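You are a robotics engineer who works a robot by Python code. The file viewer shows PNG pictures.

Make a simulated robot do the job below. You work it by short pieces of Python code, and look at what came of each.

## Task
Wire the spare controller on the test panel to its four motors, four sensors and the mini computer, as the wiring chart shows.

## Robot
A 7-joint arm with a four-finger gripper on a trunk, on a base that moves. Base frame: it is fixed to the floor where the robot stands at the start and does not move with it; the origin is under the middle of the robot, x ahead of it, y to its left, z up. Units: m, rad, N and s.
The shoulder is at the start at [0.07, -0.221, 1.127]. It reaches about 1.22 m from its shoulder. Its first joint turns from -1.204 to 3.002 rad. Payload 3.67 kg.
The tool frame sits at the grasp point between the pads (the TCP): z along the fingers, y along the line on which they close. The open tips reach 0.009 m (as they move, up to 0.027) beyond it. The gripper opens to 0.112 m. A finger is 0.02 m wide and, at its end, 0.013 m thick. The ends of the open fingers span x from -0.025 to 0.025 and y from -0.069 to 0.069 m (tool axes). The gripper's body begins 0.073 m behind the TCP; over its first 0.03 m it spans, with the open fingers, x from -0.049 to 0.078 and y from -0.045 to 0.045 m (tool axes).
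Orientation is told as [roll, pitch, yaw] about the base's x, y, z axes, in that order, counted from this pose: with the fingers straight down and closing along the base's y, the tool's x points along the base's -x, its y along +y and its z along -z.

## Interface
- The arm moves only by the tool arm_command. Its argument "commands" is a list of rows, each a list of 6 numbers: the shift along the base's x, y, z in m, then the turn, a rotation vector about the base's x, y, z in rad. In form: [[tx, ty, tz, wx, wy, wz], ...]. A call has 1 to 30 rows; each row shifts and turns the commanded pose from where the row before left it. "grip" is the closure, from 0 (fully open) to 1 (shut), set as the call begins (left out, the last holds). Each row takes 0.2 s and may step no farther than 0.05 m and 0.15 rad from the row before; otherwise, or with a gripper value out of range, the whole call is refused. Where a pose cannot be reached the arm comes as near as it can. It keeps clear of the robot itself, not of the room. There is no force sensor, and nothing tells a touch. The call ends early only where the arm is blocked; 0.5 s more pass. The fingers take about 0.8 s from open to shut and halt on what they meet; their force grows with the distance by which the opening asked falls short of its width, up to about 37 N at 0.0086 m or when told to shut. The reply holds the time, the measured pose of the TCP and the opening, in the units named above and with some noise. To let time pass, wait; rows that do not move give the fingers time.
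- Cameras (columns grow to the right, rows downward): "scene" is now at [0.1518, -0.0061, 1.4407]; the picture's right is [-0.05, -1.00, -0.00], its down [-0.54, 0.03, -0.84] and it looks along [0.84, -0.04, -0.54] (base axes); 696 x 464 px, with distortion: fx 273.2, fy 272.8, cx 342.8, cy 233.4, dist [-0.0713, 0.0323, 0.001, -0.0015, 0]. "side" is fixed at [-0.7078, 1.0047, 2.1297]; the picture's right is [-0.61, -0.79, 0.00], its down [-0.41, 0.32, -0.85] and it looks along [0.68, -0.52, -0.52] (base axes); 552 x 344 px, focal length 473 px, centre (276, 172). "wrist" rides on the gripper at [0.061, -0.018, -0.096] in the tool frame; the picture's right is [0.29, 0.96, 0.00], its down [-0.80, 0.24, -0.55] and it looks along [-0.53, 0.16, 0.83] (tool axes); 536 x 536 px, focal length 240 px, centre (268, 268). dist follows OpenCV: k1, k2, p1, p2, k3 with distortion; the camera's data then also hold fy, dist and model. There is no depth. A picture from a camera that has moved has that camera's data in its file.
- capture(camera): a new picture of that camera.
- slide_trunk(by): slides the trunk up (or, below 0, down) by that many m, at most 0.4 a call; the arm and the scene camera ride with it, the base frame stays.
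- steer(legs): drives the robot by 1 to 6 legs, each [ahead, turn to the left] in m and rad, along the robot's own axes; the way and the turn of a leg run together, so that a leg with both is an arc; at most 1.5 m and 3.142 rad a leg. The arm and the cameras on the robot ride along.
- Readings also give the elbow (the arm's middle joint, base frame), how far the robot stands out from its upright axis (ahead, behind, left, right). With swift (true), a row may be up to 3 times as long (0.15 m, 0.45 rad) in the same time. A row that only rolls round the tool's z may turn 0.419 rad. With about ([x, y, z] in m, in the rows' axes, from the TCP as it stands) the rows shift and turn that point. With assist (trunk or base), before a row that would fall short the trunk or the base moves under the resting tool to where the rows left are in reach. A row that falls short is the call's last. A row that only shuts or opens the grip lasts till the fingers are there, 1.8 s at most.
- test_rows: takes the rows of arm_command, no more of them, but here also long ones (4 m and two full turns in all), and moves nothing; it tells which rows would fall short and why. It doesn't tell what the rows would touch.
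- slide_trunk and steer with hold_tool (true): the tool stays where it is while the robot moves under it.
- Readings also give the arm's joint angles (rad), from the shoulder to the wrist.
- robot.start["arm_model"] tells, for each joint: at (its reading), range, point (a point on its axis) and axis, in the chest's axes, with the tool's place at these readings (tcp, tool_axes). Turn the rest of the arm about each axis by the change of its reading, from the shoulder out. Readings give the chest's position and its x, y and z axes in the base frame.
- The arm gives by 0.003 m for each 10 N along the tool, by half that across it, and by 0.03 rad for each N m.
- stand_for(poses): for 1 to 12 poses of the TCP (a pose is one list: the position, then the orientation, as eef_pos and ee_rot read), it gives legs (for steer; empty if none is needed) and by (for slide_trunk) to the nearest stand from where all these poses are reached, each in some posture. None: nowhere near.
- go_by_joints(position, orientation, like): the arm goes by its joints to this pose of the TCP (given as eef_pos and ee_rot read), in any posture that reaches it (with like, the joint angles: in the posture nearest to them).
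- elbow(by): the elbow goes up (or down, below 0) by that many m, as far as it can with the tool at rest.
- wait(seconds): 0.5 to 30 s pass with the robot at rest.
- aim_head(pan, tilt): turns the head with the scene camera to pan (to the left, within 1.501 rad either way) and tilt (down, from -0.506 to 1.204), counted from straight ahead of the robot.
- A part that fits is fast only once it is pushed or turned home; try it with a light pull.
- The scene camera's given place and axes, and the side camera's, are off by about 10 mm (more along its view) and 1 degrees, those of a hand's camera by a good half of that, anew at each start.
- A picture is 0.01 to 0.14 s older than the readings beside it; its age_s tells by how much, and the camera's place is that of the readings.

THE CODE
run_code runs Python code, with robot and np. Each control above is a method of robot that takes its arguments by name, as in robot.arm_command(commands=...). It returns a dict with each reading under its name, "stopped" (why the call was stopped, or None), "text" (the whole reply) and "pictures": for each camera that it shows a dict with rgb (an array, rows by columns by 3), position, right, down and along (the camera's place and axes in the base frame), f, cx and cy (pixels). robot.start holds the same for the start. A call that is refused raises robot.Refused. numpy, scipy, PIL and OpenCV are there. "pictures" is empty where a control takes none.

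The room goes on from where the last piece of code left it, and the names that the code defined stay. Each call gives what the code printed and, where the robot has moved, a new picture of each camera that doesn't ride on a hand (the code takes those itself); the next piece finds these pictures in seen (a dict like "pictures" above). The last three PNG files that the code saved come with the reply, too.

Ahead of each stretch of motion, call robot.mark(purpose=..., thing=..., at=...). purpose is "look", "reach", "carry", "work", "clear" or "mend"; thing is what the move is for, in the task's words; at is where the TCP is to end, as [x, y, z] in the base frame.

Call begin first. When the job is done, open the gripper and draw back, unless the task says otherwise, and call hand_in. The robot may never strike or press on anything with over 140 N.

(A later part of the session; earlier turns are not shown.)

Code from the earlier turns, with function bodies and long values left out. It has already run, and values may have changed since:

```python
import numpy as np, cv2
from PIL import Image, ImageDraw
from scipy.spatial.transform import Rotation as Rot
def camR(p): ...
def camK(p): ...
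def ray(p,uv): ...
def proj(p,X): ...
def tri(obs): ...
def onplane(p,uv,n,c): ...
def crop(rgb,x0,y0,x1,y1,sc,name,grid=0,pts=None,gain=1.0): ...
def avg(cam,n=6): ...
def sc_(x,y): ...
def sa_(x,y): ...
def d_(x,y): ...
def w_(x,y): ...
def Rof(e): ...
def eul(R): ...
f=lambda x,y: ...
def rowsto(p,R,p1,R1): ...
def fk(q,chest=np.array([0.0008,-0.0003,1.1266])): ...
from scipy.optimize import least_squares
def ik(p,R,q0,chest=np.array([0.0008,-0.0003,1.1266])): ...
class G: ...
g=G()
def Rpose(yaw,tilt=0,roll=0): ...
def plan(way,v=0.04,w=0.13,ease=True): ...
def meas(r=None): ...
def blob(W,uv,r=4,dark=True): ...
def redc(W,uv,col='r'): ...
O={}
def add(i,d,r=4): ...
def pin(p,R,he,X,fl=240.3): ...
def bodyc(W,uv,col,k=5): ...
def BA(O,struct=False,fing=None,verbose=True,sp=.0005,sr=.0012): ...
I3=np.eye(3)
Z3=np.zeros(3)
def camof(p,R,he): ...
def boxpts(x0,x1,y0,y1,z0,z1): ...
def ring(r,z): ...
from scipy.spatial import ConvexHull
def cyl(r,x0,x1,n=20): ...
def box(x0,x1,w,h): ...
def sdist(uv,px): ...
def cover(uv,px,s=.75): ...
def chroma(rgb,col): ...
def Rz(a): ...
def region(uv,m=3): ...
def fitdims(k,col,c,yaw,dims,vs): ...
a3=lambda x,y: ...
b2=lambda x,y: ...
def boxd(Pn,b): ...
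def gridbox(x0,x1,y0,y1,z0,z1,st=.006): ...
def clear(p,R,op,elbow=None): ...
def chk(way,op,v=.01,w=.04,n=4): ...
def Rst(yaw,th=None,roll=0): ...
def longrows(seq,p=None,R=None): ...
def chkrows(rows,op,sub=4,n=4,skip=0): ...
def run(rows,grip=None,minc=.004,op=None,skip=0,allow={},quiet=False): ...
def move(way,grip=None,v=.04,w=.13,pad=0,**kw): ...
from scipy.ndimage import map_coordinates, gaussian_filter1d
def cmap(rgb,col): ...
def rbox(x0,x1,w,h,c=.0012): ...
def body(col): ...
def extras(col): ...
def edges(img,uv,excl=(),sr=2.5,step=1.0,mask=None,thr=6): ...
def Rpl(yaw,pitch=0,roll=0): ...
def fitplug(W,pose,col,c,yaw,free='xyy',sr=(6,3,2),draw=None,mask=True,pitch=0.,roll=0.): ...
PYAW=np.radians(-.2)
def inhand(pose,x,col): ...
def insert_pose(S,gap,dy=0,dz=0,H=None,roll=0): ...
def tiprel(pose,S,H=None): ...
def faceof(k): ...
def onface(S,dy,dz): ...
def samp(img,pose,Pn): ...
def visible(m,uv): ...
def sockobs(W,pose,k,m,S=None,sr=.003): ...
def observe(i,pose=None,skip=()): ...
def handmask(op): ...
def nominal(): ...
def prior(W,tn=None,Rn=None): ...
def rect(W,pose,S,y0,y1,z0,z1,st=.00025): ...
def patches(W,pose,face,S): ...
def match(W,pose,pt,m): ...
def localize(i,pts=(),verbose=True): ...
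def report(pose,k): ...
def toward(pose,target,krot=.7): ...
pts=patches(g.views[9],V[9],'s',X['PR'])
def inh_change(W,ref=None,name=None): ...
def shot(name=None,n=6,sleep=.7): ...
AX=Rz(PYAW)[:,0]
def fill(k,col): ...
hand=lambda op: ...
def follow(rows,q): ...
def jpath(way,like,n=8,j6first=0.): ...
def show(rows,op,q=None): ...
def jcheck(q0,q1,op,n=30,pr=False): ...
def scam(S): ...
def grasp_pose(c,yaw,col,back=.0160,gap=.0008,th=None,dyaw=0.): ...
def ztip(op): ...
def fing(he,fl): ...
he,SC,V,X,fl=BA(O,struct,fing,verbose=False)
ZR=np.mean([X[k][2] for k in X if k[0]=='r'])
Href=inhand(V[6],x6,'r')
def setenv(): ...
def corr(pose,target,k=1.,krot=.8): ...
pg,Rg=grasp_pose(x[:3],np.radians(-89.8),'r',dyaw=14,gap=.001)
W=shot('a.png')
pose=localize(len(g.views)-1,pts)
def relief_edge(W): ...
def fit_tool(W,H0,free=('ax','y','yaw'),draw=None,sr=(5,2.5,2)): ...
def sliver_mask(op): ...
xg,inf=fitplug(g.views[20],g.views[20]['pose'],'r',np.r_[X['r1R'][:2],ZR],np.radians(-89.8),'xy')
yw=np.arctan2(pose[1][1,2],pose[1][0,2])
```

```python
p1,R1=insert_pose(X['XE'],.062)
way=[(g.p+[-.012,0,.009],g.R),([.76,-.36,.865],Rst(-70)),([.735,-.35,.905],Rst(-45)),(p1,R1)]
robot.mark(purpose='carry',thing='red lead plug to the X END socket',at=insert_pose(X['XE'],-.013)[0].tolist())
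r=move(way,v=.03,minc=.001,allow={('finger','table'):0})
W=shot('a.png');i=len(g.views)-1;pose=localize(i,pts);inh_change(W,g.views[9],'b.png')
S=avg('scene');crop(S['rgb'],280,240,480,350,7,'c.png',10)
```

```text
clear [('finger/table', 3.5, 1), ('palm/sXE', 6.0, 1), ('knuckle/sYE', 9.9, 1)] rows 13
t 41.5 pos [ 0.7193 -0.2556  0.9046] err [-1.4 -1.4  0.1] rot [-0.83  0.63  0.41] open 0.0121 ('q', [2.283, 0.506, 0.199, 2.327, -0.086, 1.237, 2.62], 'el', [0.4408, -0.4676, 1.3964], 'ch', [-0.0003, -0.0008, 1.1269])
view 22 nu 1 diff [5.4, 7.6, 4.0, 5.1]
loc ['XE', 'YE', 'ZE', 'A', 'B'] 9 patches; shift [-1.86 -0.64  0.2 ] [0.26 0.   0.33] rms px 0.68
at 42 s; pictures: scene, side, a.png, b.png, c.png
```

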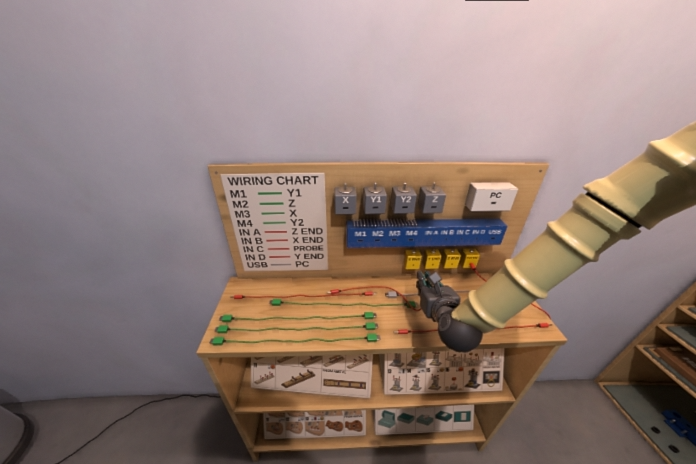

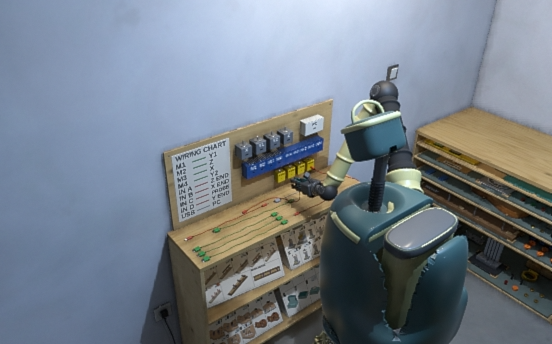

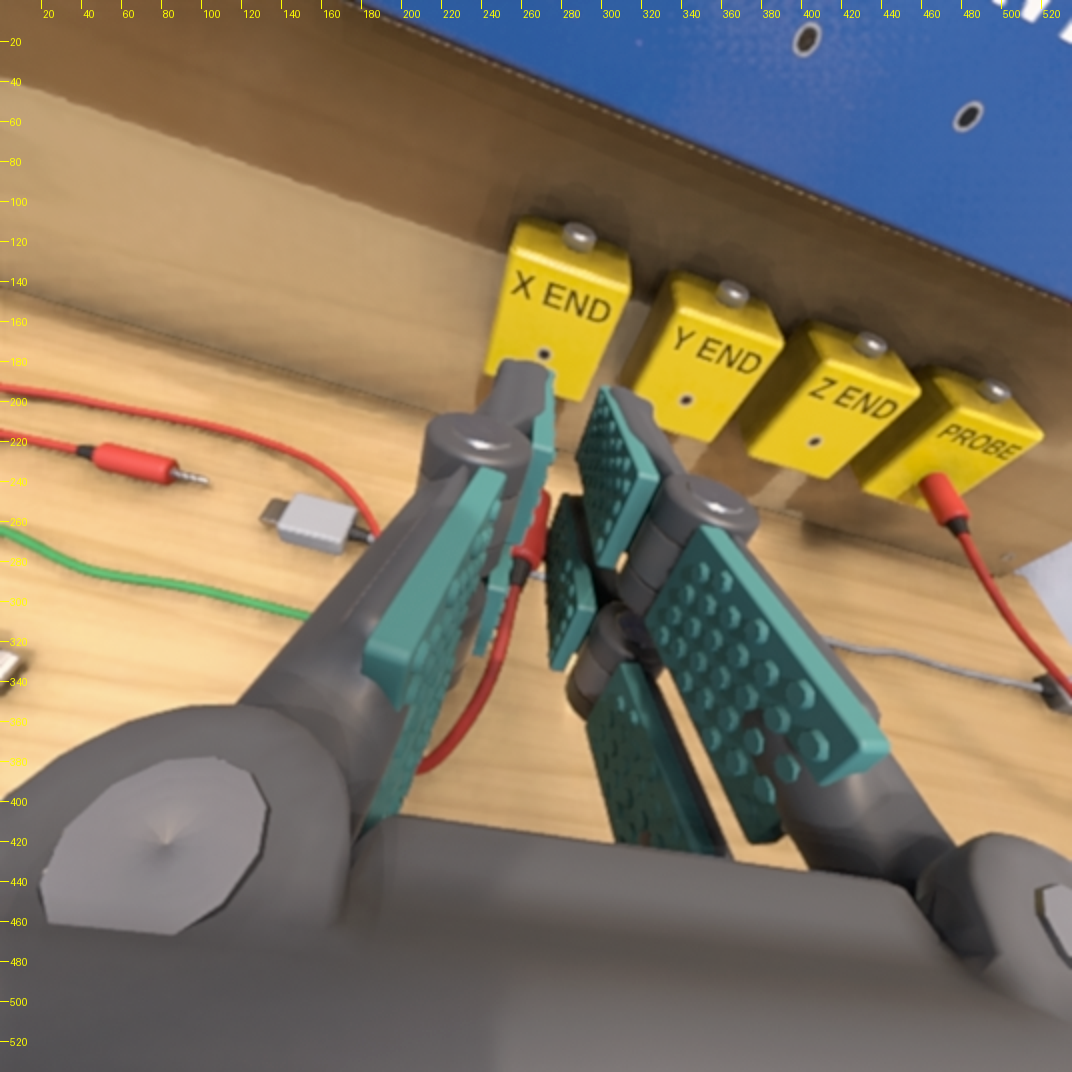

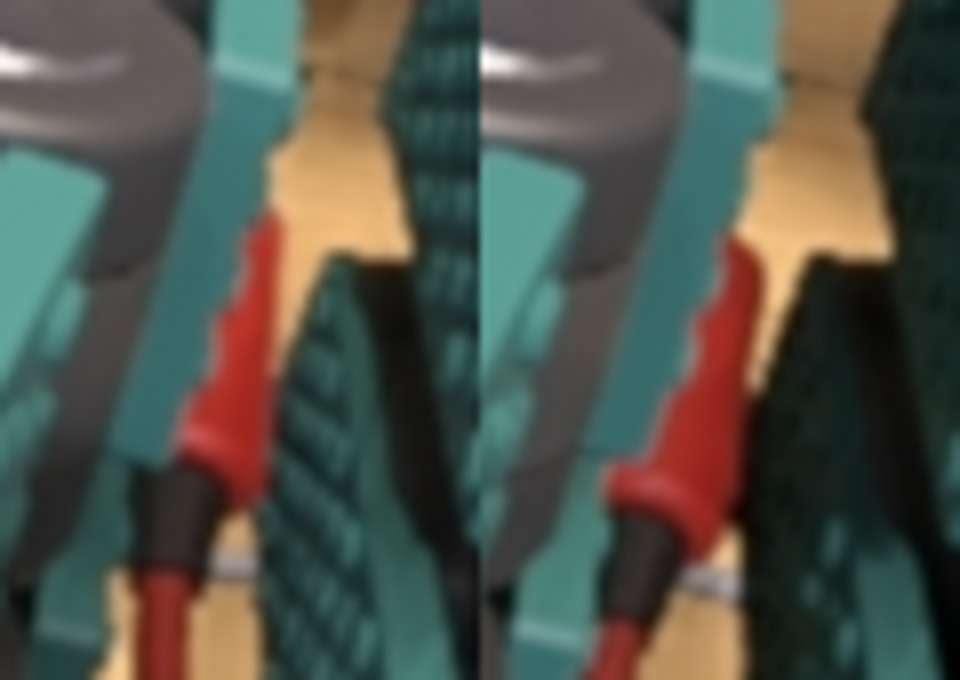

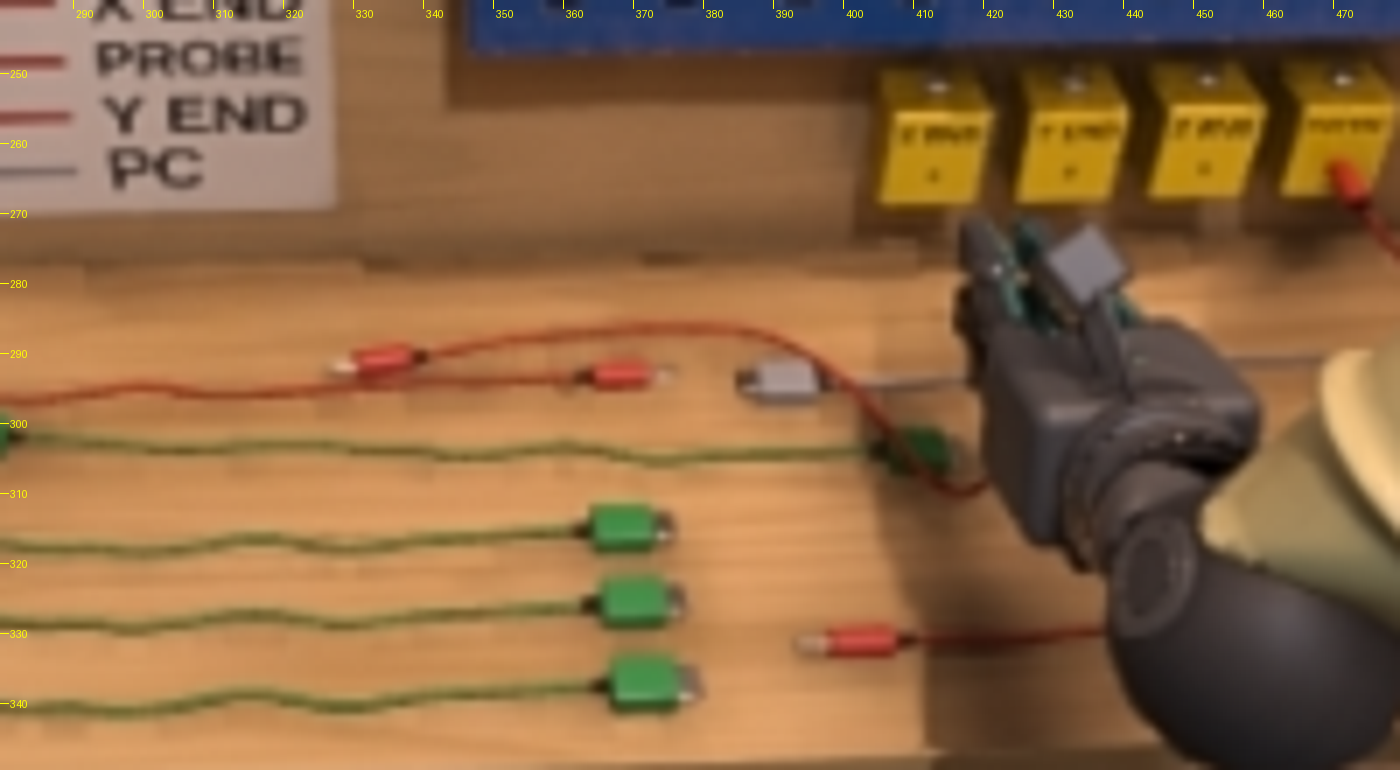

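```python
pts=patches(g.views[9],V[9],'s',X['PR'])
pose=localize(22,pts)
def overlay(W,H,x=np.zeros(6),box=(240,225,290,305),sc=12,gain=1.5):
    col=H['col'];x0,y0,x1,y1=box
    T=lambda Q:pin(Z3,I3,he,(Q@Rot.from_rotvec(x[3:]).as_matrix().T+x[:3])@H['R'].T+H['c'])
    im=crop(W['rgb'],x0,y0,x1,y1,sc,None,5,gain=gain);d=ImageDraw.Draw(im)
    if H.get('draw',True):
        for Q in(body(col),)+extras(col):
            q=T(Q);q=(q[ConvexHull(q).vertices]-[x0,y0]+.5)*sc;d.line([tuple(a) for a in np.r_[q,q[:1]]],fill=(0,255,255))
    return np.array(im)
Image.fromarray(np.hstack([overlay(g.views[7],Href),overlay(g.views[9],Href),overlay(g.views[21],g.H)])).save('a.png')
Image.fromarray(np.hstack([overlay(g.views[6],Href),overlay(g.views[15],Href),overlay(g.views[22],g.H)])).save('b.png')
```

```text
loc ['XE', 'YE', 'ZE', 'A', 'B'] 9 patches; shift [-1.16 -0.58  0.01] [-0.1   0.03 -0.06] rms px 0.14
at 42 s; pictures: a.png, b.png
```

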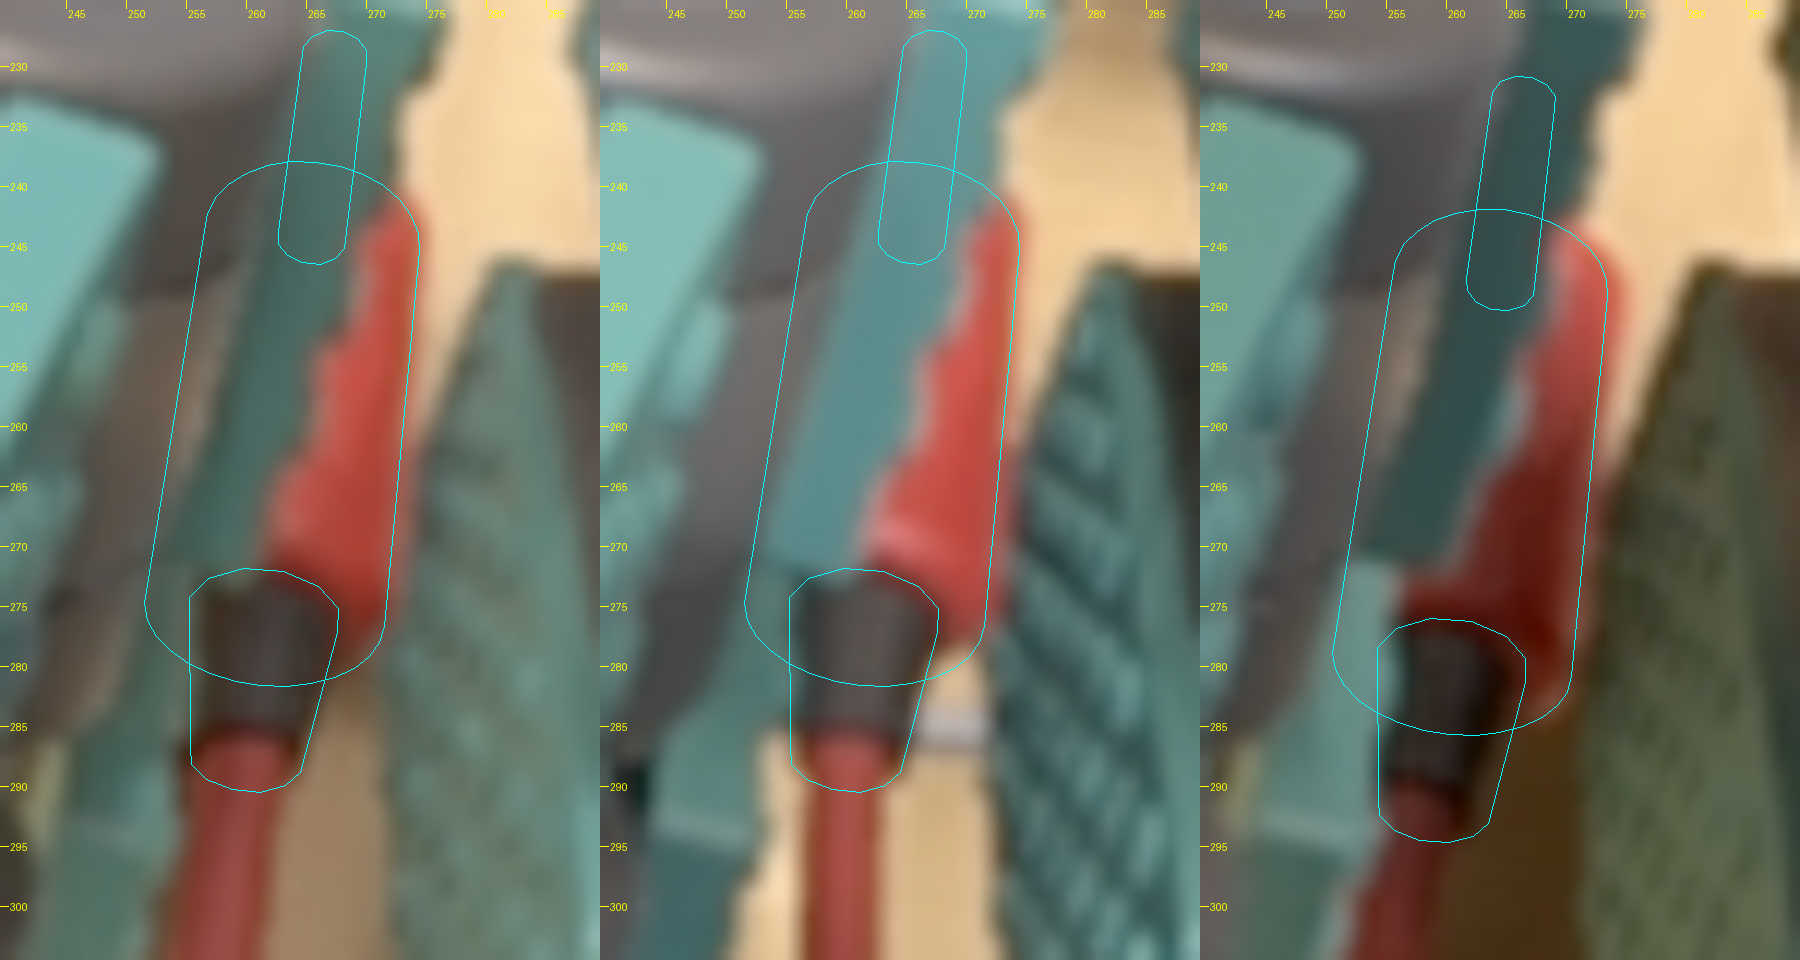

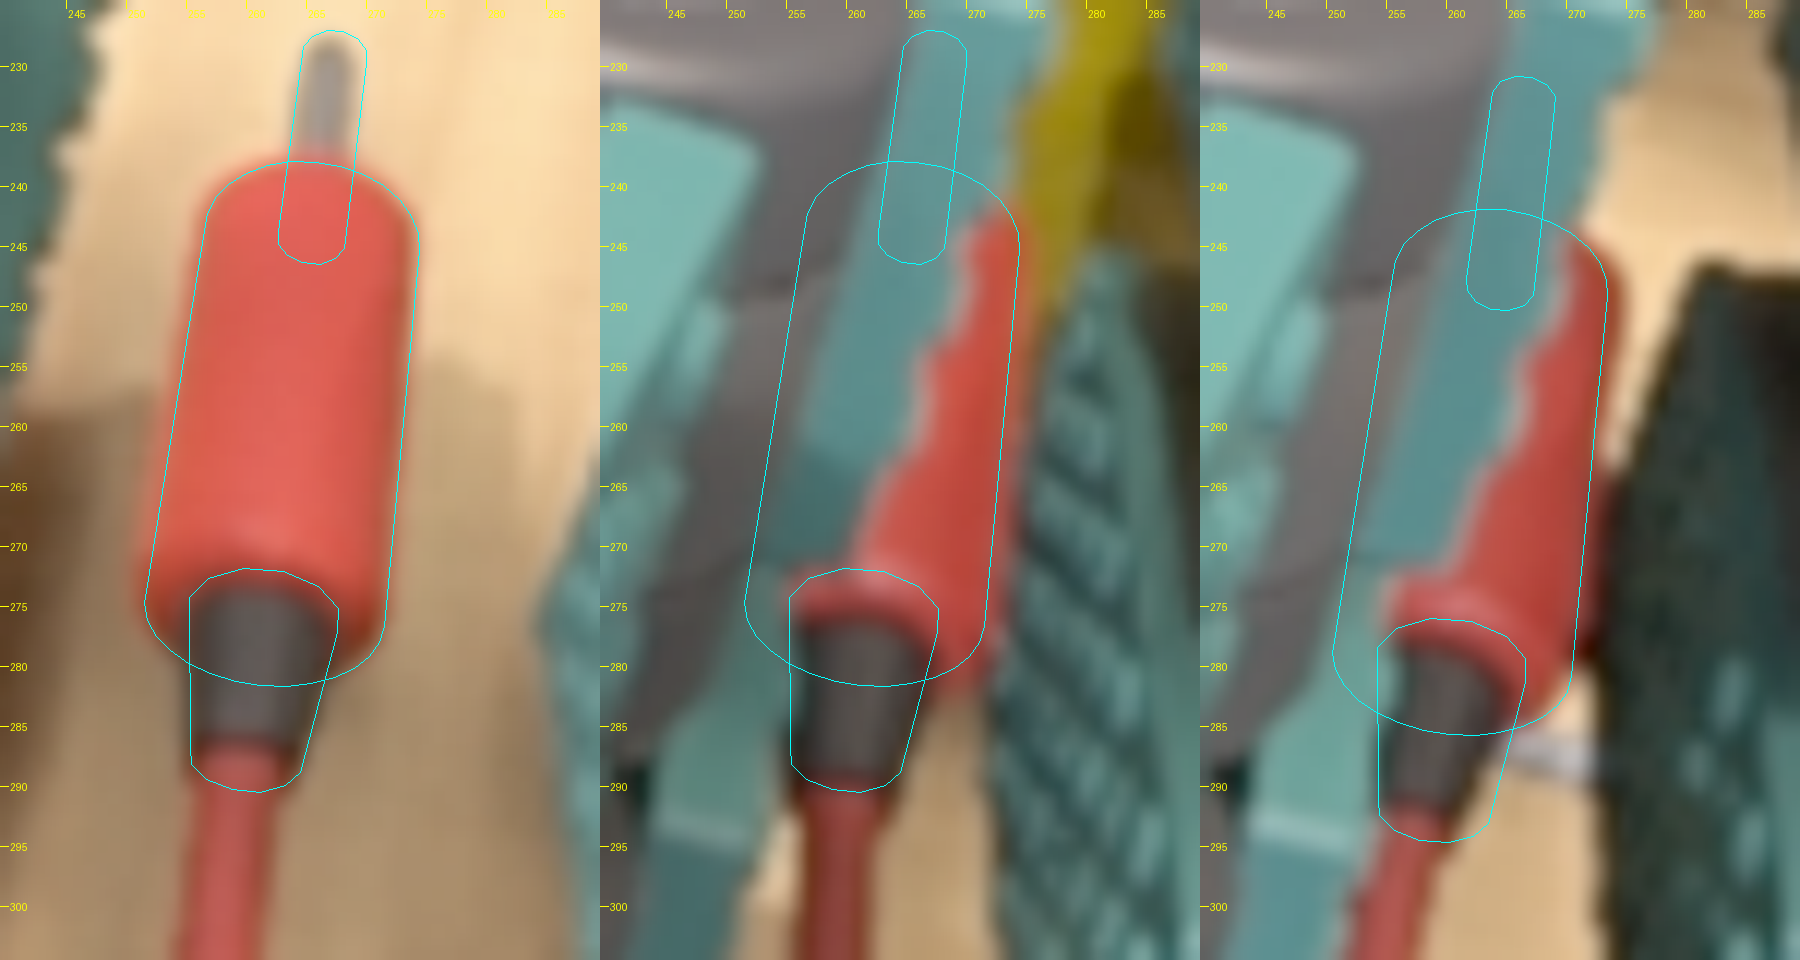

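```python
def adj(H,ax=0,y=0,up=0,pitch=0,yaw=0,roll=0):
    return dict(c=H['c']+H['R']@np.array([ax,y,up])*1e-3,R=H['R']@Rot.from_rotvec(np.radians([roll,pitch,yaw])).as_matrix(),col=H['col'])
H21=g.H;g.H=adj(H21,ax=-.4,up=-.35,pitch=-1.5,yaw=-3.1)
report(pose,'XE')
pts2=patches(g.views[22],pose,'s',X['XE']);print(len(pts2))
DZ=-.0007
r=move([toward(pose,insert_pose(X['XE'],.004,dz=DZ))],v=.02)
W=shot();i=len(g.views)-1;pose=localize(i,pts2);report(pose,'XE')
Image.fromarray(np.hstack([overlay(g.views[10],Href),overlay(g.views[22],g.H),overlay(W,g.H)])).save('b.png')
```

```text
tip vs XE mm [-65.65  -3.7   -0.27] deg [-0.89 -0.85 -2.76]
12
clear [('finger/sXE', 16.3, 5), ('finger/sYE', 29.9, 5), ('finger/ctrl', 34.5, 5)] rows 5
t 43.0 pos [ 0.7832 -0.2541  0.9059] err [ 0.6 -1.6  1.3] rot [-0.97  0.32  0.48] open 0.0121 ('q', [2.25, 0.545, 0.264, 2.187, -0.094, 1.086, 2.569], 'el', [0.4451, -0.4817, 1.3816], 'ch', [-0.0002, -0.0004, 1.1265])
view 23 nu 1 diff [1.0, 3.5, 1.3, 10.1]
loc ['ZE', 'A'] 6 patches; shift [-0.78 -0.1  -0.23] [-0.19  0.03 -0.04] rms px 0.13
tip vs XE mm [-2.01  0.15 -0.44] deg [-0.42 -0.55 -0.77]
at 43 s; pictures: scene, side, b.png
```

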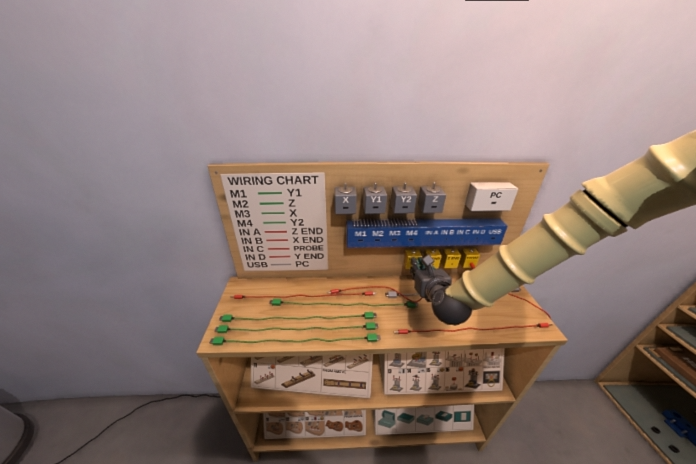

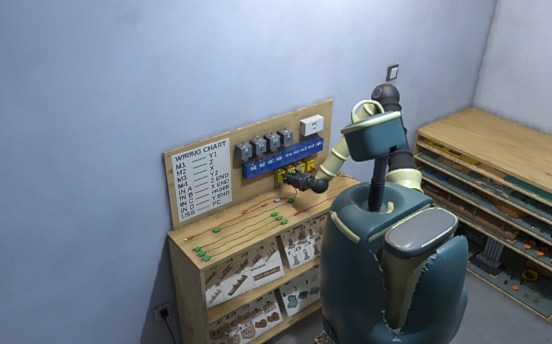

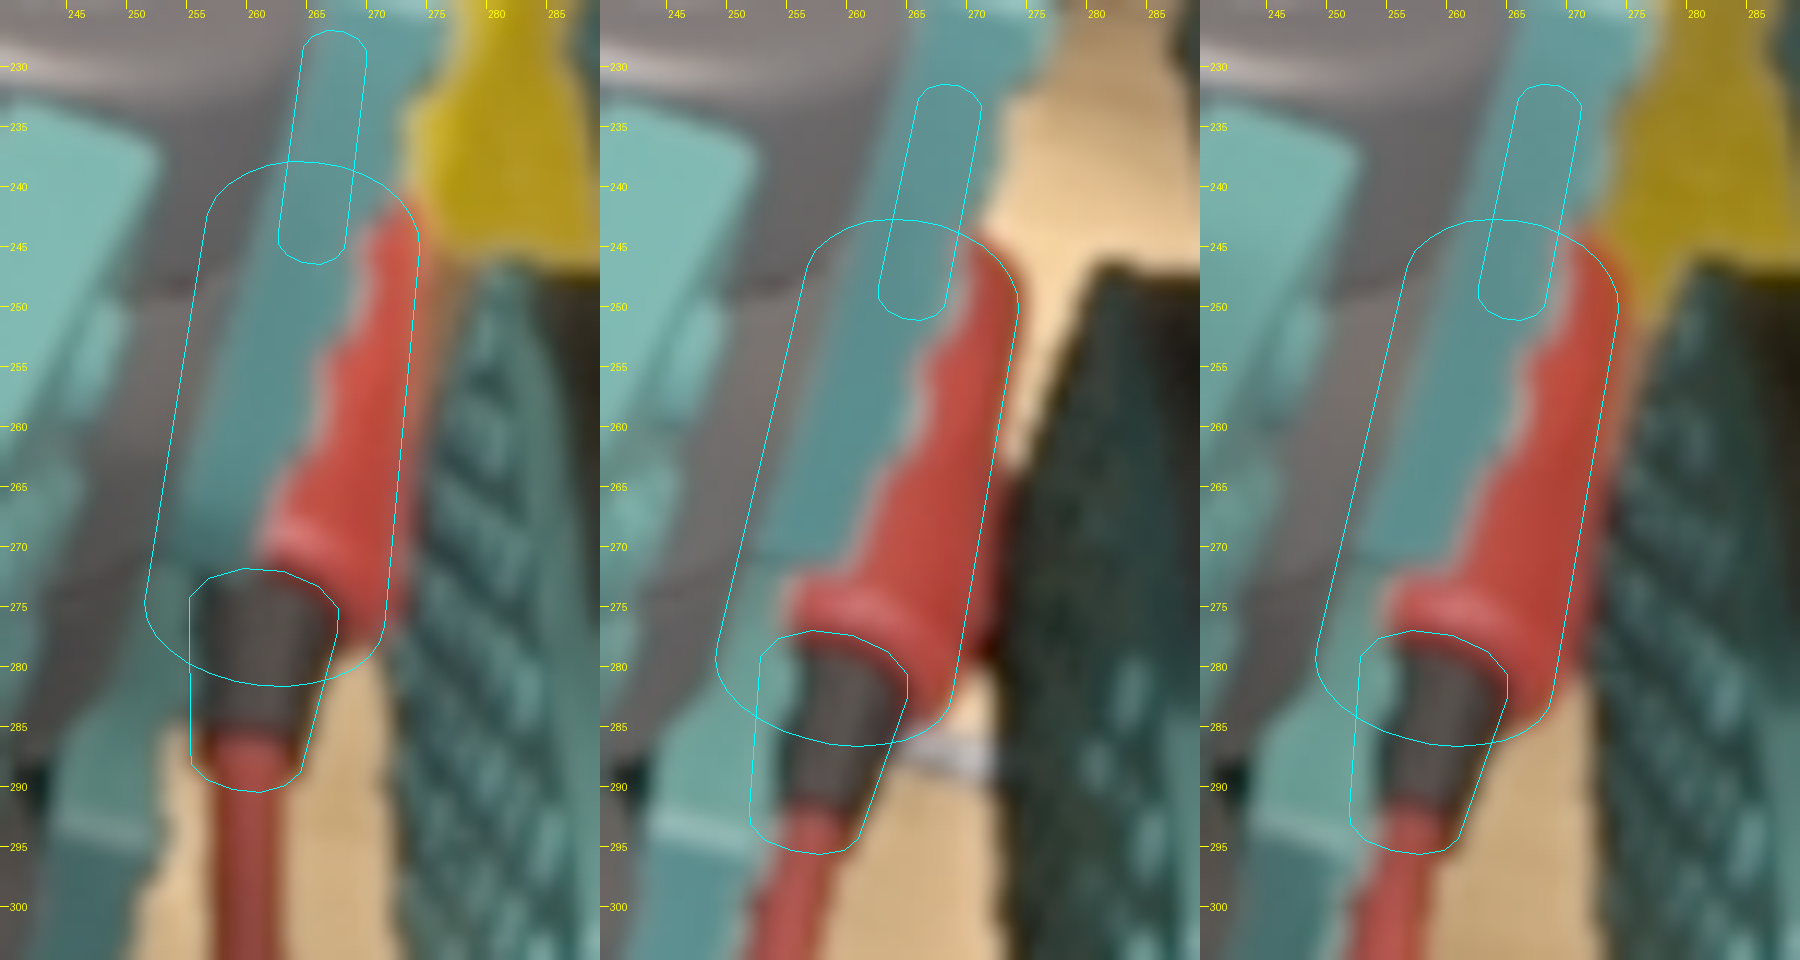

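```python
robot.mark(purpose='work',thing='push the red plug into the X END socket',at=insert_pose(X['XE'],-.013)[0].tolist())
lag0=g.p-pose[0]
def status(k,P_,name='b.png',ref=None):
    W=shot();W['contact']=True;pose=localize(len(g.views)-1,P_);t=report(pose,k);print('give',((g.p-pose[0]-lag0)*1e3).round(1))
    if name: Image.fromarray(np.hstack([overlay(ref or g.views[-2],g.H),overlay(W,g.H)])).save(name)
    return pose,t
r=move([toward(pose,insert_pose(X['XE'],-.0045,dz=DZ),0)],v=.004,minc=.001)
pose,t=status('XE',pts2)
```

```text
clear [('finger/sXE', 10.1, 3), ('finger/sYE', 27.0, 3), ('finger/ctrl', 32.9, 3)] rows 3
t 43.8 pos [ 0.7868 -0.2541  0.9042] err [-2.3 -1.4 -0.1] rot [-0.96  0.44  0.19] open 0.0121 ('q', [2.246, 0.541, 0.269, 2.175, -0.087, 1.079, 2.569], 'el', [0.445, -0.4803, 1.381], 'ch', [-0.0005, -0.001, 1.1265])
view 24 nu 1 diff [3.8, 3.1, 1.3, 5.8]
loc ['ZE', 'A'] 4 patches; shift [-0.13  0.15  0.54] [-0.05 -0.01 -0.01] rms px 0.12
tip vs XE mm [ 2.74  0.18 -0.49] deg [-0.37 -0.45 -0.94]
give [ 1.7 -0.3 -0.3]
at 44 s; pictures: scene, side, b.png
```

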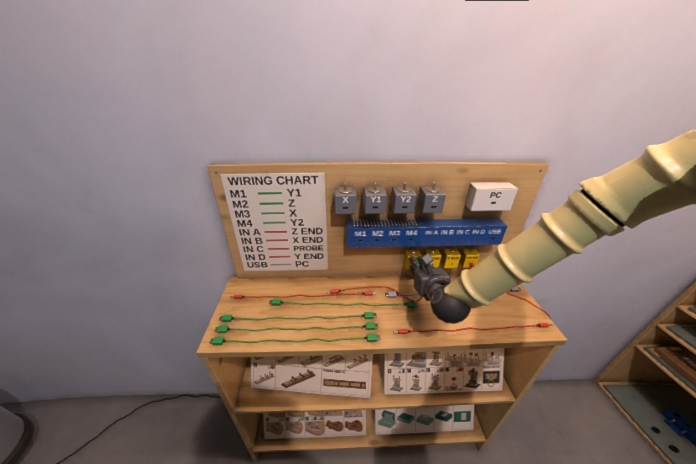

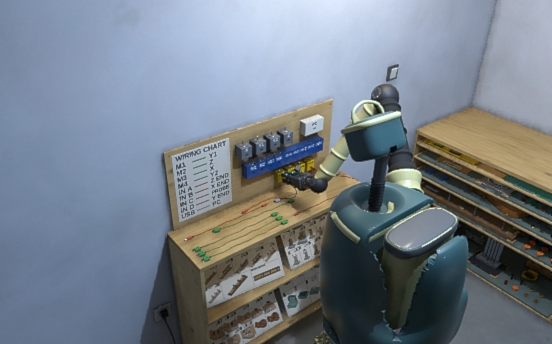

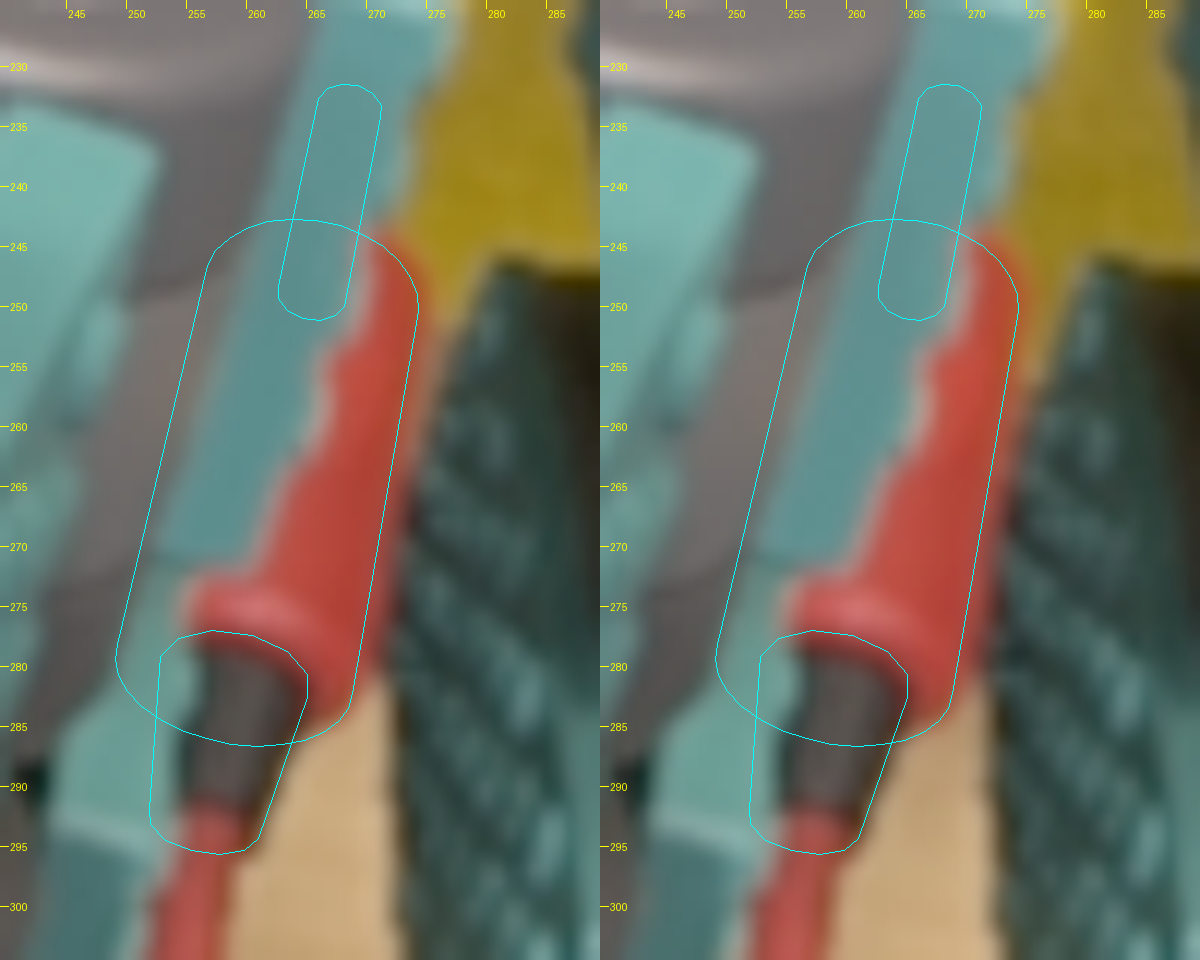

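```python
r=move([(g.p+AX*.0165,g.R)],v=.004,minc=-.009)
pose,t=status('XE',pts2)
```

```text
clear [('finger/sXE', -3.8, 6), ('finger/sYE', 24.9, 6), ('finger/panel', 25.9, 6)] rows 6
t 45.1 pos [ 0.7978 -0.255   0.9041] err [-7.8 -2.2 -0.2] rot [-0.95  1.24  0.36] open 0.0121 ('q', [2.244, 0.538, 0.276, 2.149, -0.072, 1.044, 2.564], 'el', [0.4461, -0.4788, 1.3808], 'ch', [-0.0011, -0.0015, 1.1265])
view 25 nu 1 diff [9.4, 2.4, 3.3, 5.0]
loc ['ZE', 'A'] 4 patches; shift [-0.69 -0.04  0.58] [-0.08 -0.   -0.03] rms px 0.13
tip vs XE mm [12.28 -0.12 -1.14] deg [-0.43  0.38 -0.87]
give [ 8.3  0.  -0.3]
at 45 s; pictures: scene, side, b.png
```

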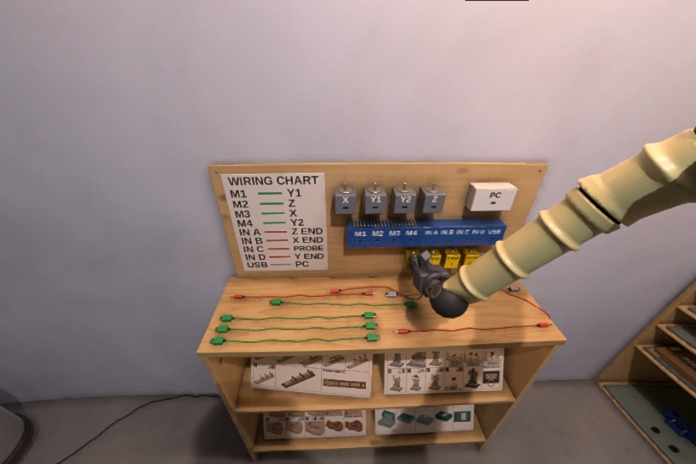

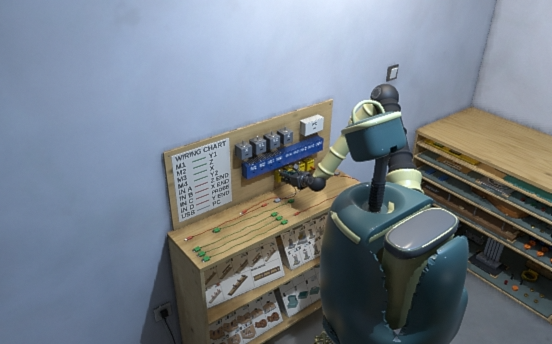

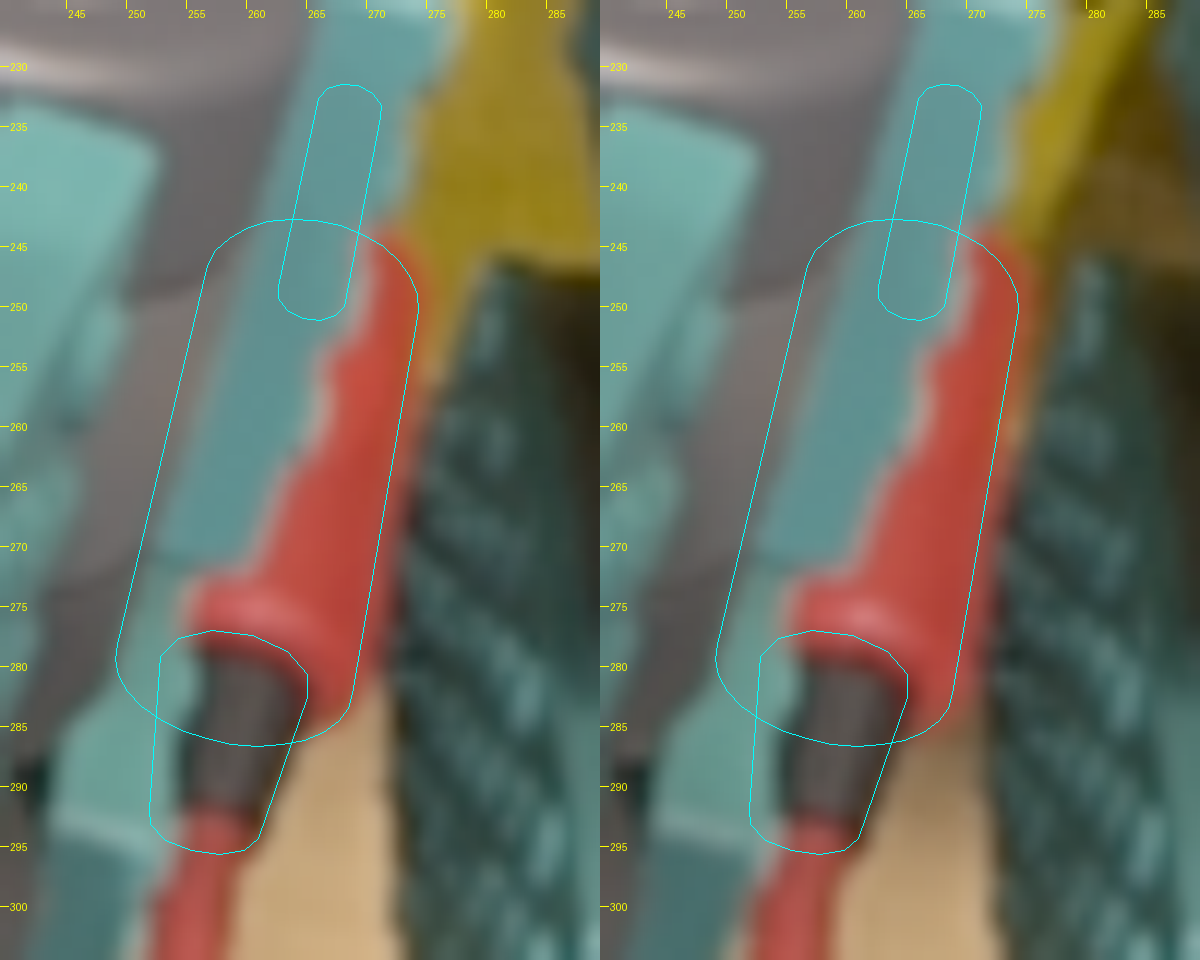

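```python
robot.mark(purpose='work',thing='light pull on the red plug in X END',at=(g.p-AX*.011).tolist())
r=move([(g.p-AX*.011,g.R)],v=.006,minc=-.009)
pose,t2=status('XE',pts2,None)
if t2[0]>t[0]-.0005:
    robot.mark(purpose='clear',thing='red plug in X END',at=(g.p+[-.02,0,.015]).tolist())
    r=run(np.r_[np.zeros((1,6)),plan([(g.p+[-.025,0,.018],g.R)],.014)],grip=1-.034/.112,minc=0.0)
    fill('XE','r')
    W=shot('b.png');pose=localize(len(g.views)-1,pts2)
    x,inf=fitplug(W,pose,'r',X['XE']-AX*.013,PYAW,'xy',draw='a.png');print(((x[:3]-X['XE'])*1e3).round(2),inf)
    S=avg('scene');crop(S['rgb'],280,240,480,350,7,'c.png',10)
```

```text
clear [('finger/sXE', -3.2, 1), ('finger/sYE', 24.9, 1), ('finger/panel', 26.8, 1)] rows 3
t 46.1 pos [ 0.7962 -0.2541  0.9053] err [ 1.6 -1.4  1. ] rot [-1.02  0.26  0.14] open 0.0121 ('q', [2.238, 0.543, 0.279, 2.155, -0.086, 1.072, 2.562], 'el', [0.4456, -0.4843, 1.3791], 'ch', [0.001, -0.0007, 1.1251])
view 26 nu 1 diff [6.4, 1.5, 8.6, 14.4]
loc ['ZE', 'A'] 3 patches; shift [-0.33 -0.07 -0.41] [-0.06 -0.01 -0.03] rms px 0.15
tip vs XE mm [12.45 -0.22 -0.48] deg [-0.44 -0.7  -1.02]
give [-2.4  0.  -0.1]
clear [('finger/sXE', 4.0, 1), ('finger/sYE', 14.5, 1), ('finger/ctrl', 24.2, 4)] rows 5
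t 47.8 pos [ 0.7693 -0.2531  0.9217] err [-0.3 -0.4 -0.6] rot [-0.95  0.61  0.59] open 0.0333 ('q', [2.295, 0.555, 0.255, 2.227, -0.08, 1.08, 2.555], 'el', [0.4289, -0.4855, 1.3966], 'ch', [-0.0002, -0.0007, 1.1263])
view 27 nu 1 diff [3.0, 3.9, 2.4, 2.9]
loc ['M4', 'A', 'B'] 7 patches; shift [-0.33 -0.69  0.02] [-0.09  0.13 -0.02] rms px 0.09
[-1.334e+01 -1.000e-02  0.000e+00] {'n': 70, 'rms': 0.34331883287456016, 'bias': 0.1471983811385087, 'uv': array([263.35807538, 247.83190381])}
at 48 s; pictures: scene, side, b.png, a.png, c.png
```

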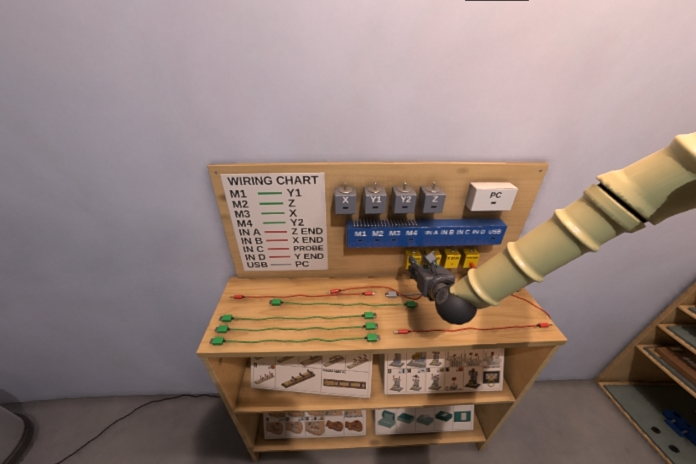

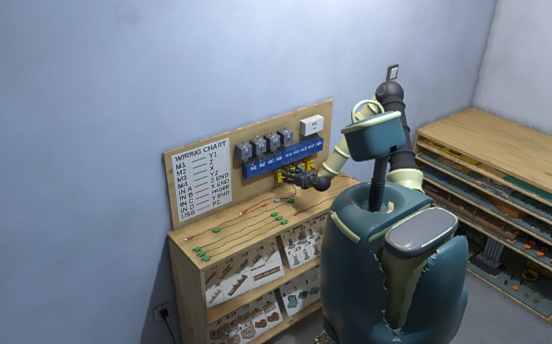

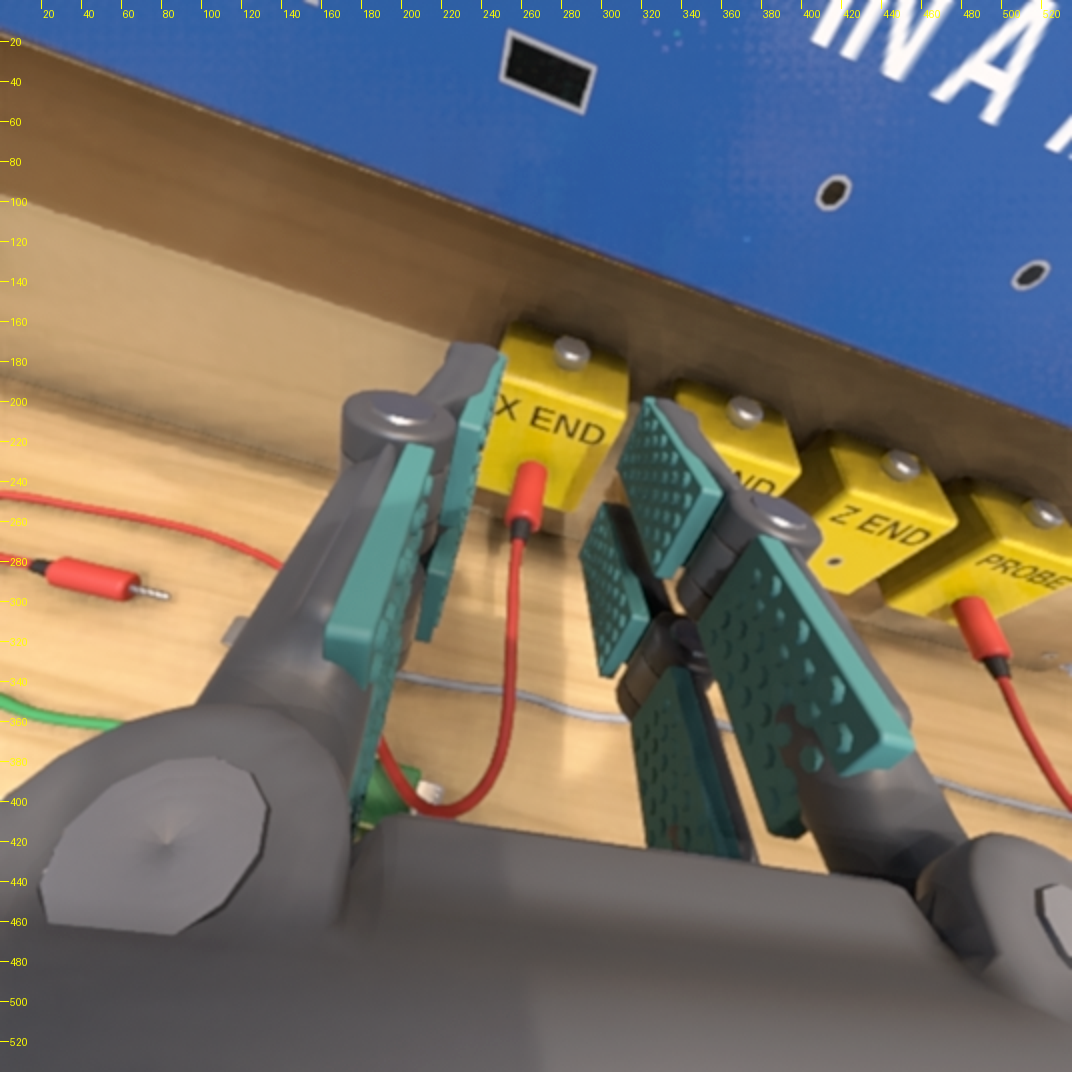

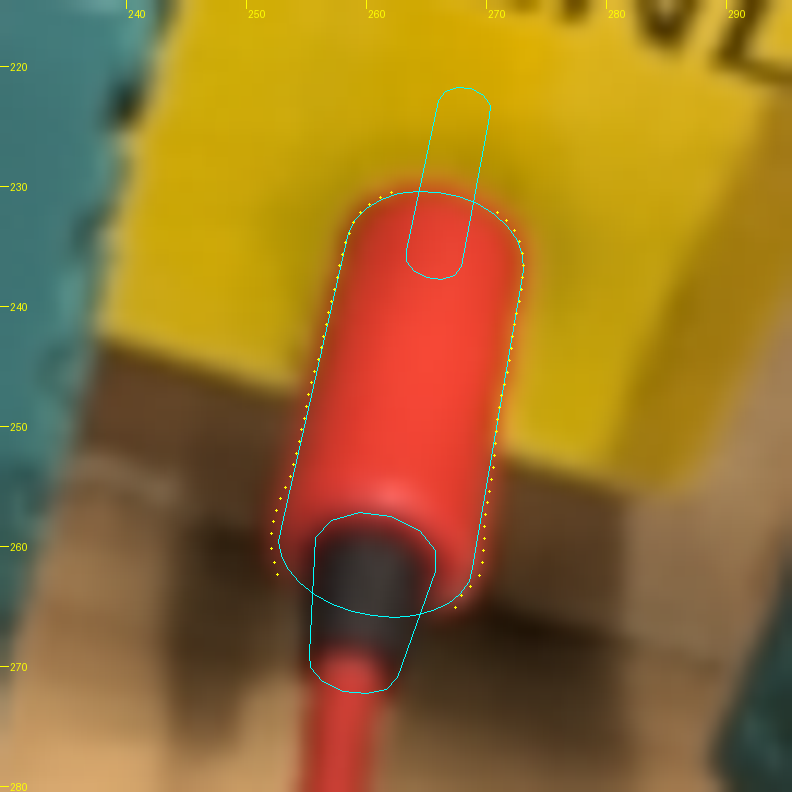

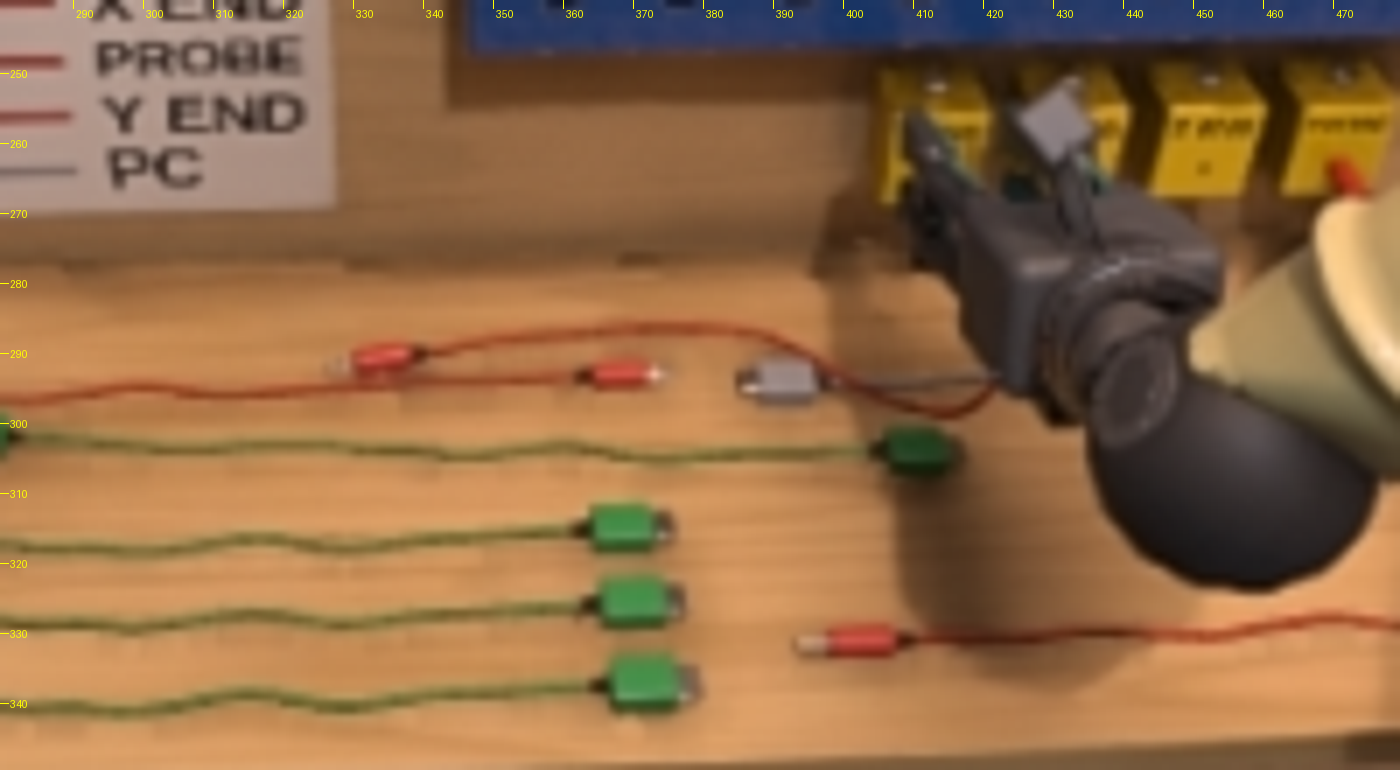

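```python
for k,v in g.views[22]['ob'].items(): O[(22,k)]=tuple(v)
for k,v in g.views[27]['ob'].items(): O[(27,k)]=tuple(v)
pg,Rg=grasp_pose(X['r4L'],np.radians(90),'r',gap=.001)
pre=pg+[0,0,.028]
q0=np.array(g.last['joint angles'])
C_={'a':[([.71,-.255,.93],Rst(5,45)),([.67,-.25,.91],Rst(20,12)),([.64,-.23,.89],Rst(70,30)),(pre,Rg)],
 'b':[([.71,-.255,.93],Rst(10,40)),([.66,-.24,.90],Rst(50,18)),(pre,Rg)],
 'c':[([.70,-.255,.93],Rst(15,35)),([.66,-.24,.90],Rst(55,30)),(pre,Rg)]}
for nm,way in C_.items():
    rows=plan(way,w=.14);print(nm);show(rows,.034,q0)
```

```text
a
22 every row is in reach [(('finger', 'plugXE'), 15, 1), (('finger', 'ctrl'), 26, 1), (('finger', 'table'), 29, 22)]
[[ 2.34  0.55  0.24  2.25 -0.02  1.01  2.55  0.  ]
 [ 2.55  0.39  0.11  2.27  0.26  0.51  2.49  0.  ]
 [ 2.59  0.16 -0.01  2.18  0.31 -0.01  2.45  0.  ]
 [ 2.57  0.18 -0.02  2.14  0.18 -0.22  2.32  0.  ]
 [ 2.56  0.43  0.06  2.16 -0.03 -0.22  2.04  0.  ]
 [ 2.48  0.7   0.18  2.13 -0.19 -0.33  1.76  0.  ]
 [ 2.21  1.05  0.47  2.05 -0.14 -0.53  1.44  0.  ]
 [ 1.89  1.12  0.74  1.94  0.08 -0.76  1.08  0.  ]]
b
20 every row is in reach [(('finger', 'plugXE'), 15, 1), (('finger', 'ctrl'), 26, 1), (('finger', 'table'), 29, 20)]
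[[ 2.34  0.55  0.24  2.24 -0.04  1.    2.55  0.  ]
 [ 2.54  0.42  0.11  2.26  0.18  0.49  2.49  0.  ]
 [ 2.59  0.35  0.04  2.21  0.1   0.11  2.37  0.  ]
 [ 2.56  0.33  0.04  2.15 -0.05 -0.18  2.22  0.  ]
 [ 2.5   0.65  0.16  2.14 -0.18 -0.26  1.97  0.  ]
 [ 2.28  1.02  0.42  2.08 -0.22 -0.43  1.65  0.  ]
 [ 1.9   1.14  0.76  1.96  0.   -0.71  1.18  0.  ]]
c
18 every row is in reach [(('finger', 'plugXE'), 15, 1), (('finger', 'ctrl'), 26, 1), (('finger', 'table'), 29, 18)]
[[ 2.34  0.56  0.24  2.25 -0.04  1.    2.55  0.  ]
 [ 2.55  0.43  0.1   2.26  0.12  0.47  2.48  0.  ]
 [ 2.6   0.42  0.05  2.22  0.03  0.1   2.36  0.  ]
 [ 2.55  0.55  0.1   2.17 -0.18 -0.13  2.13  0.  ]
 [ 2.4   0.94  0.31  2.12 -0.3  -0.32  1.84  0.  ]
 [ 2.    1.15  0.7   2.01 -0.12 -0.6   1.37  0.  ]]
at 48 s; pictures: scene, side
```

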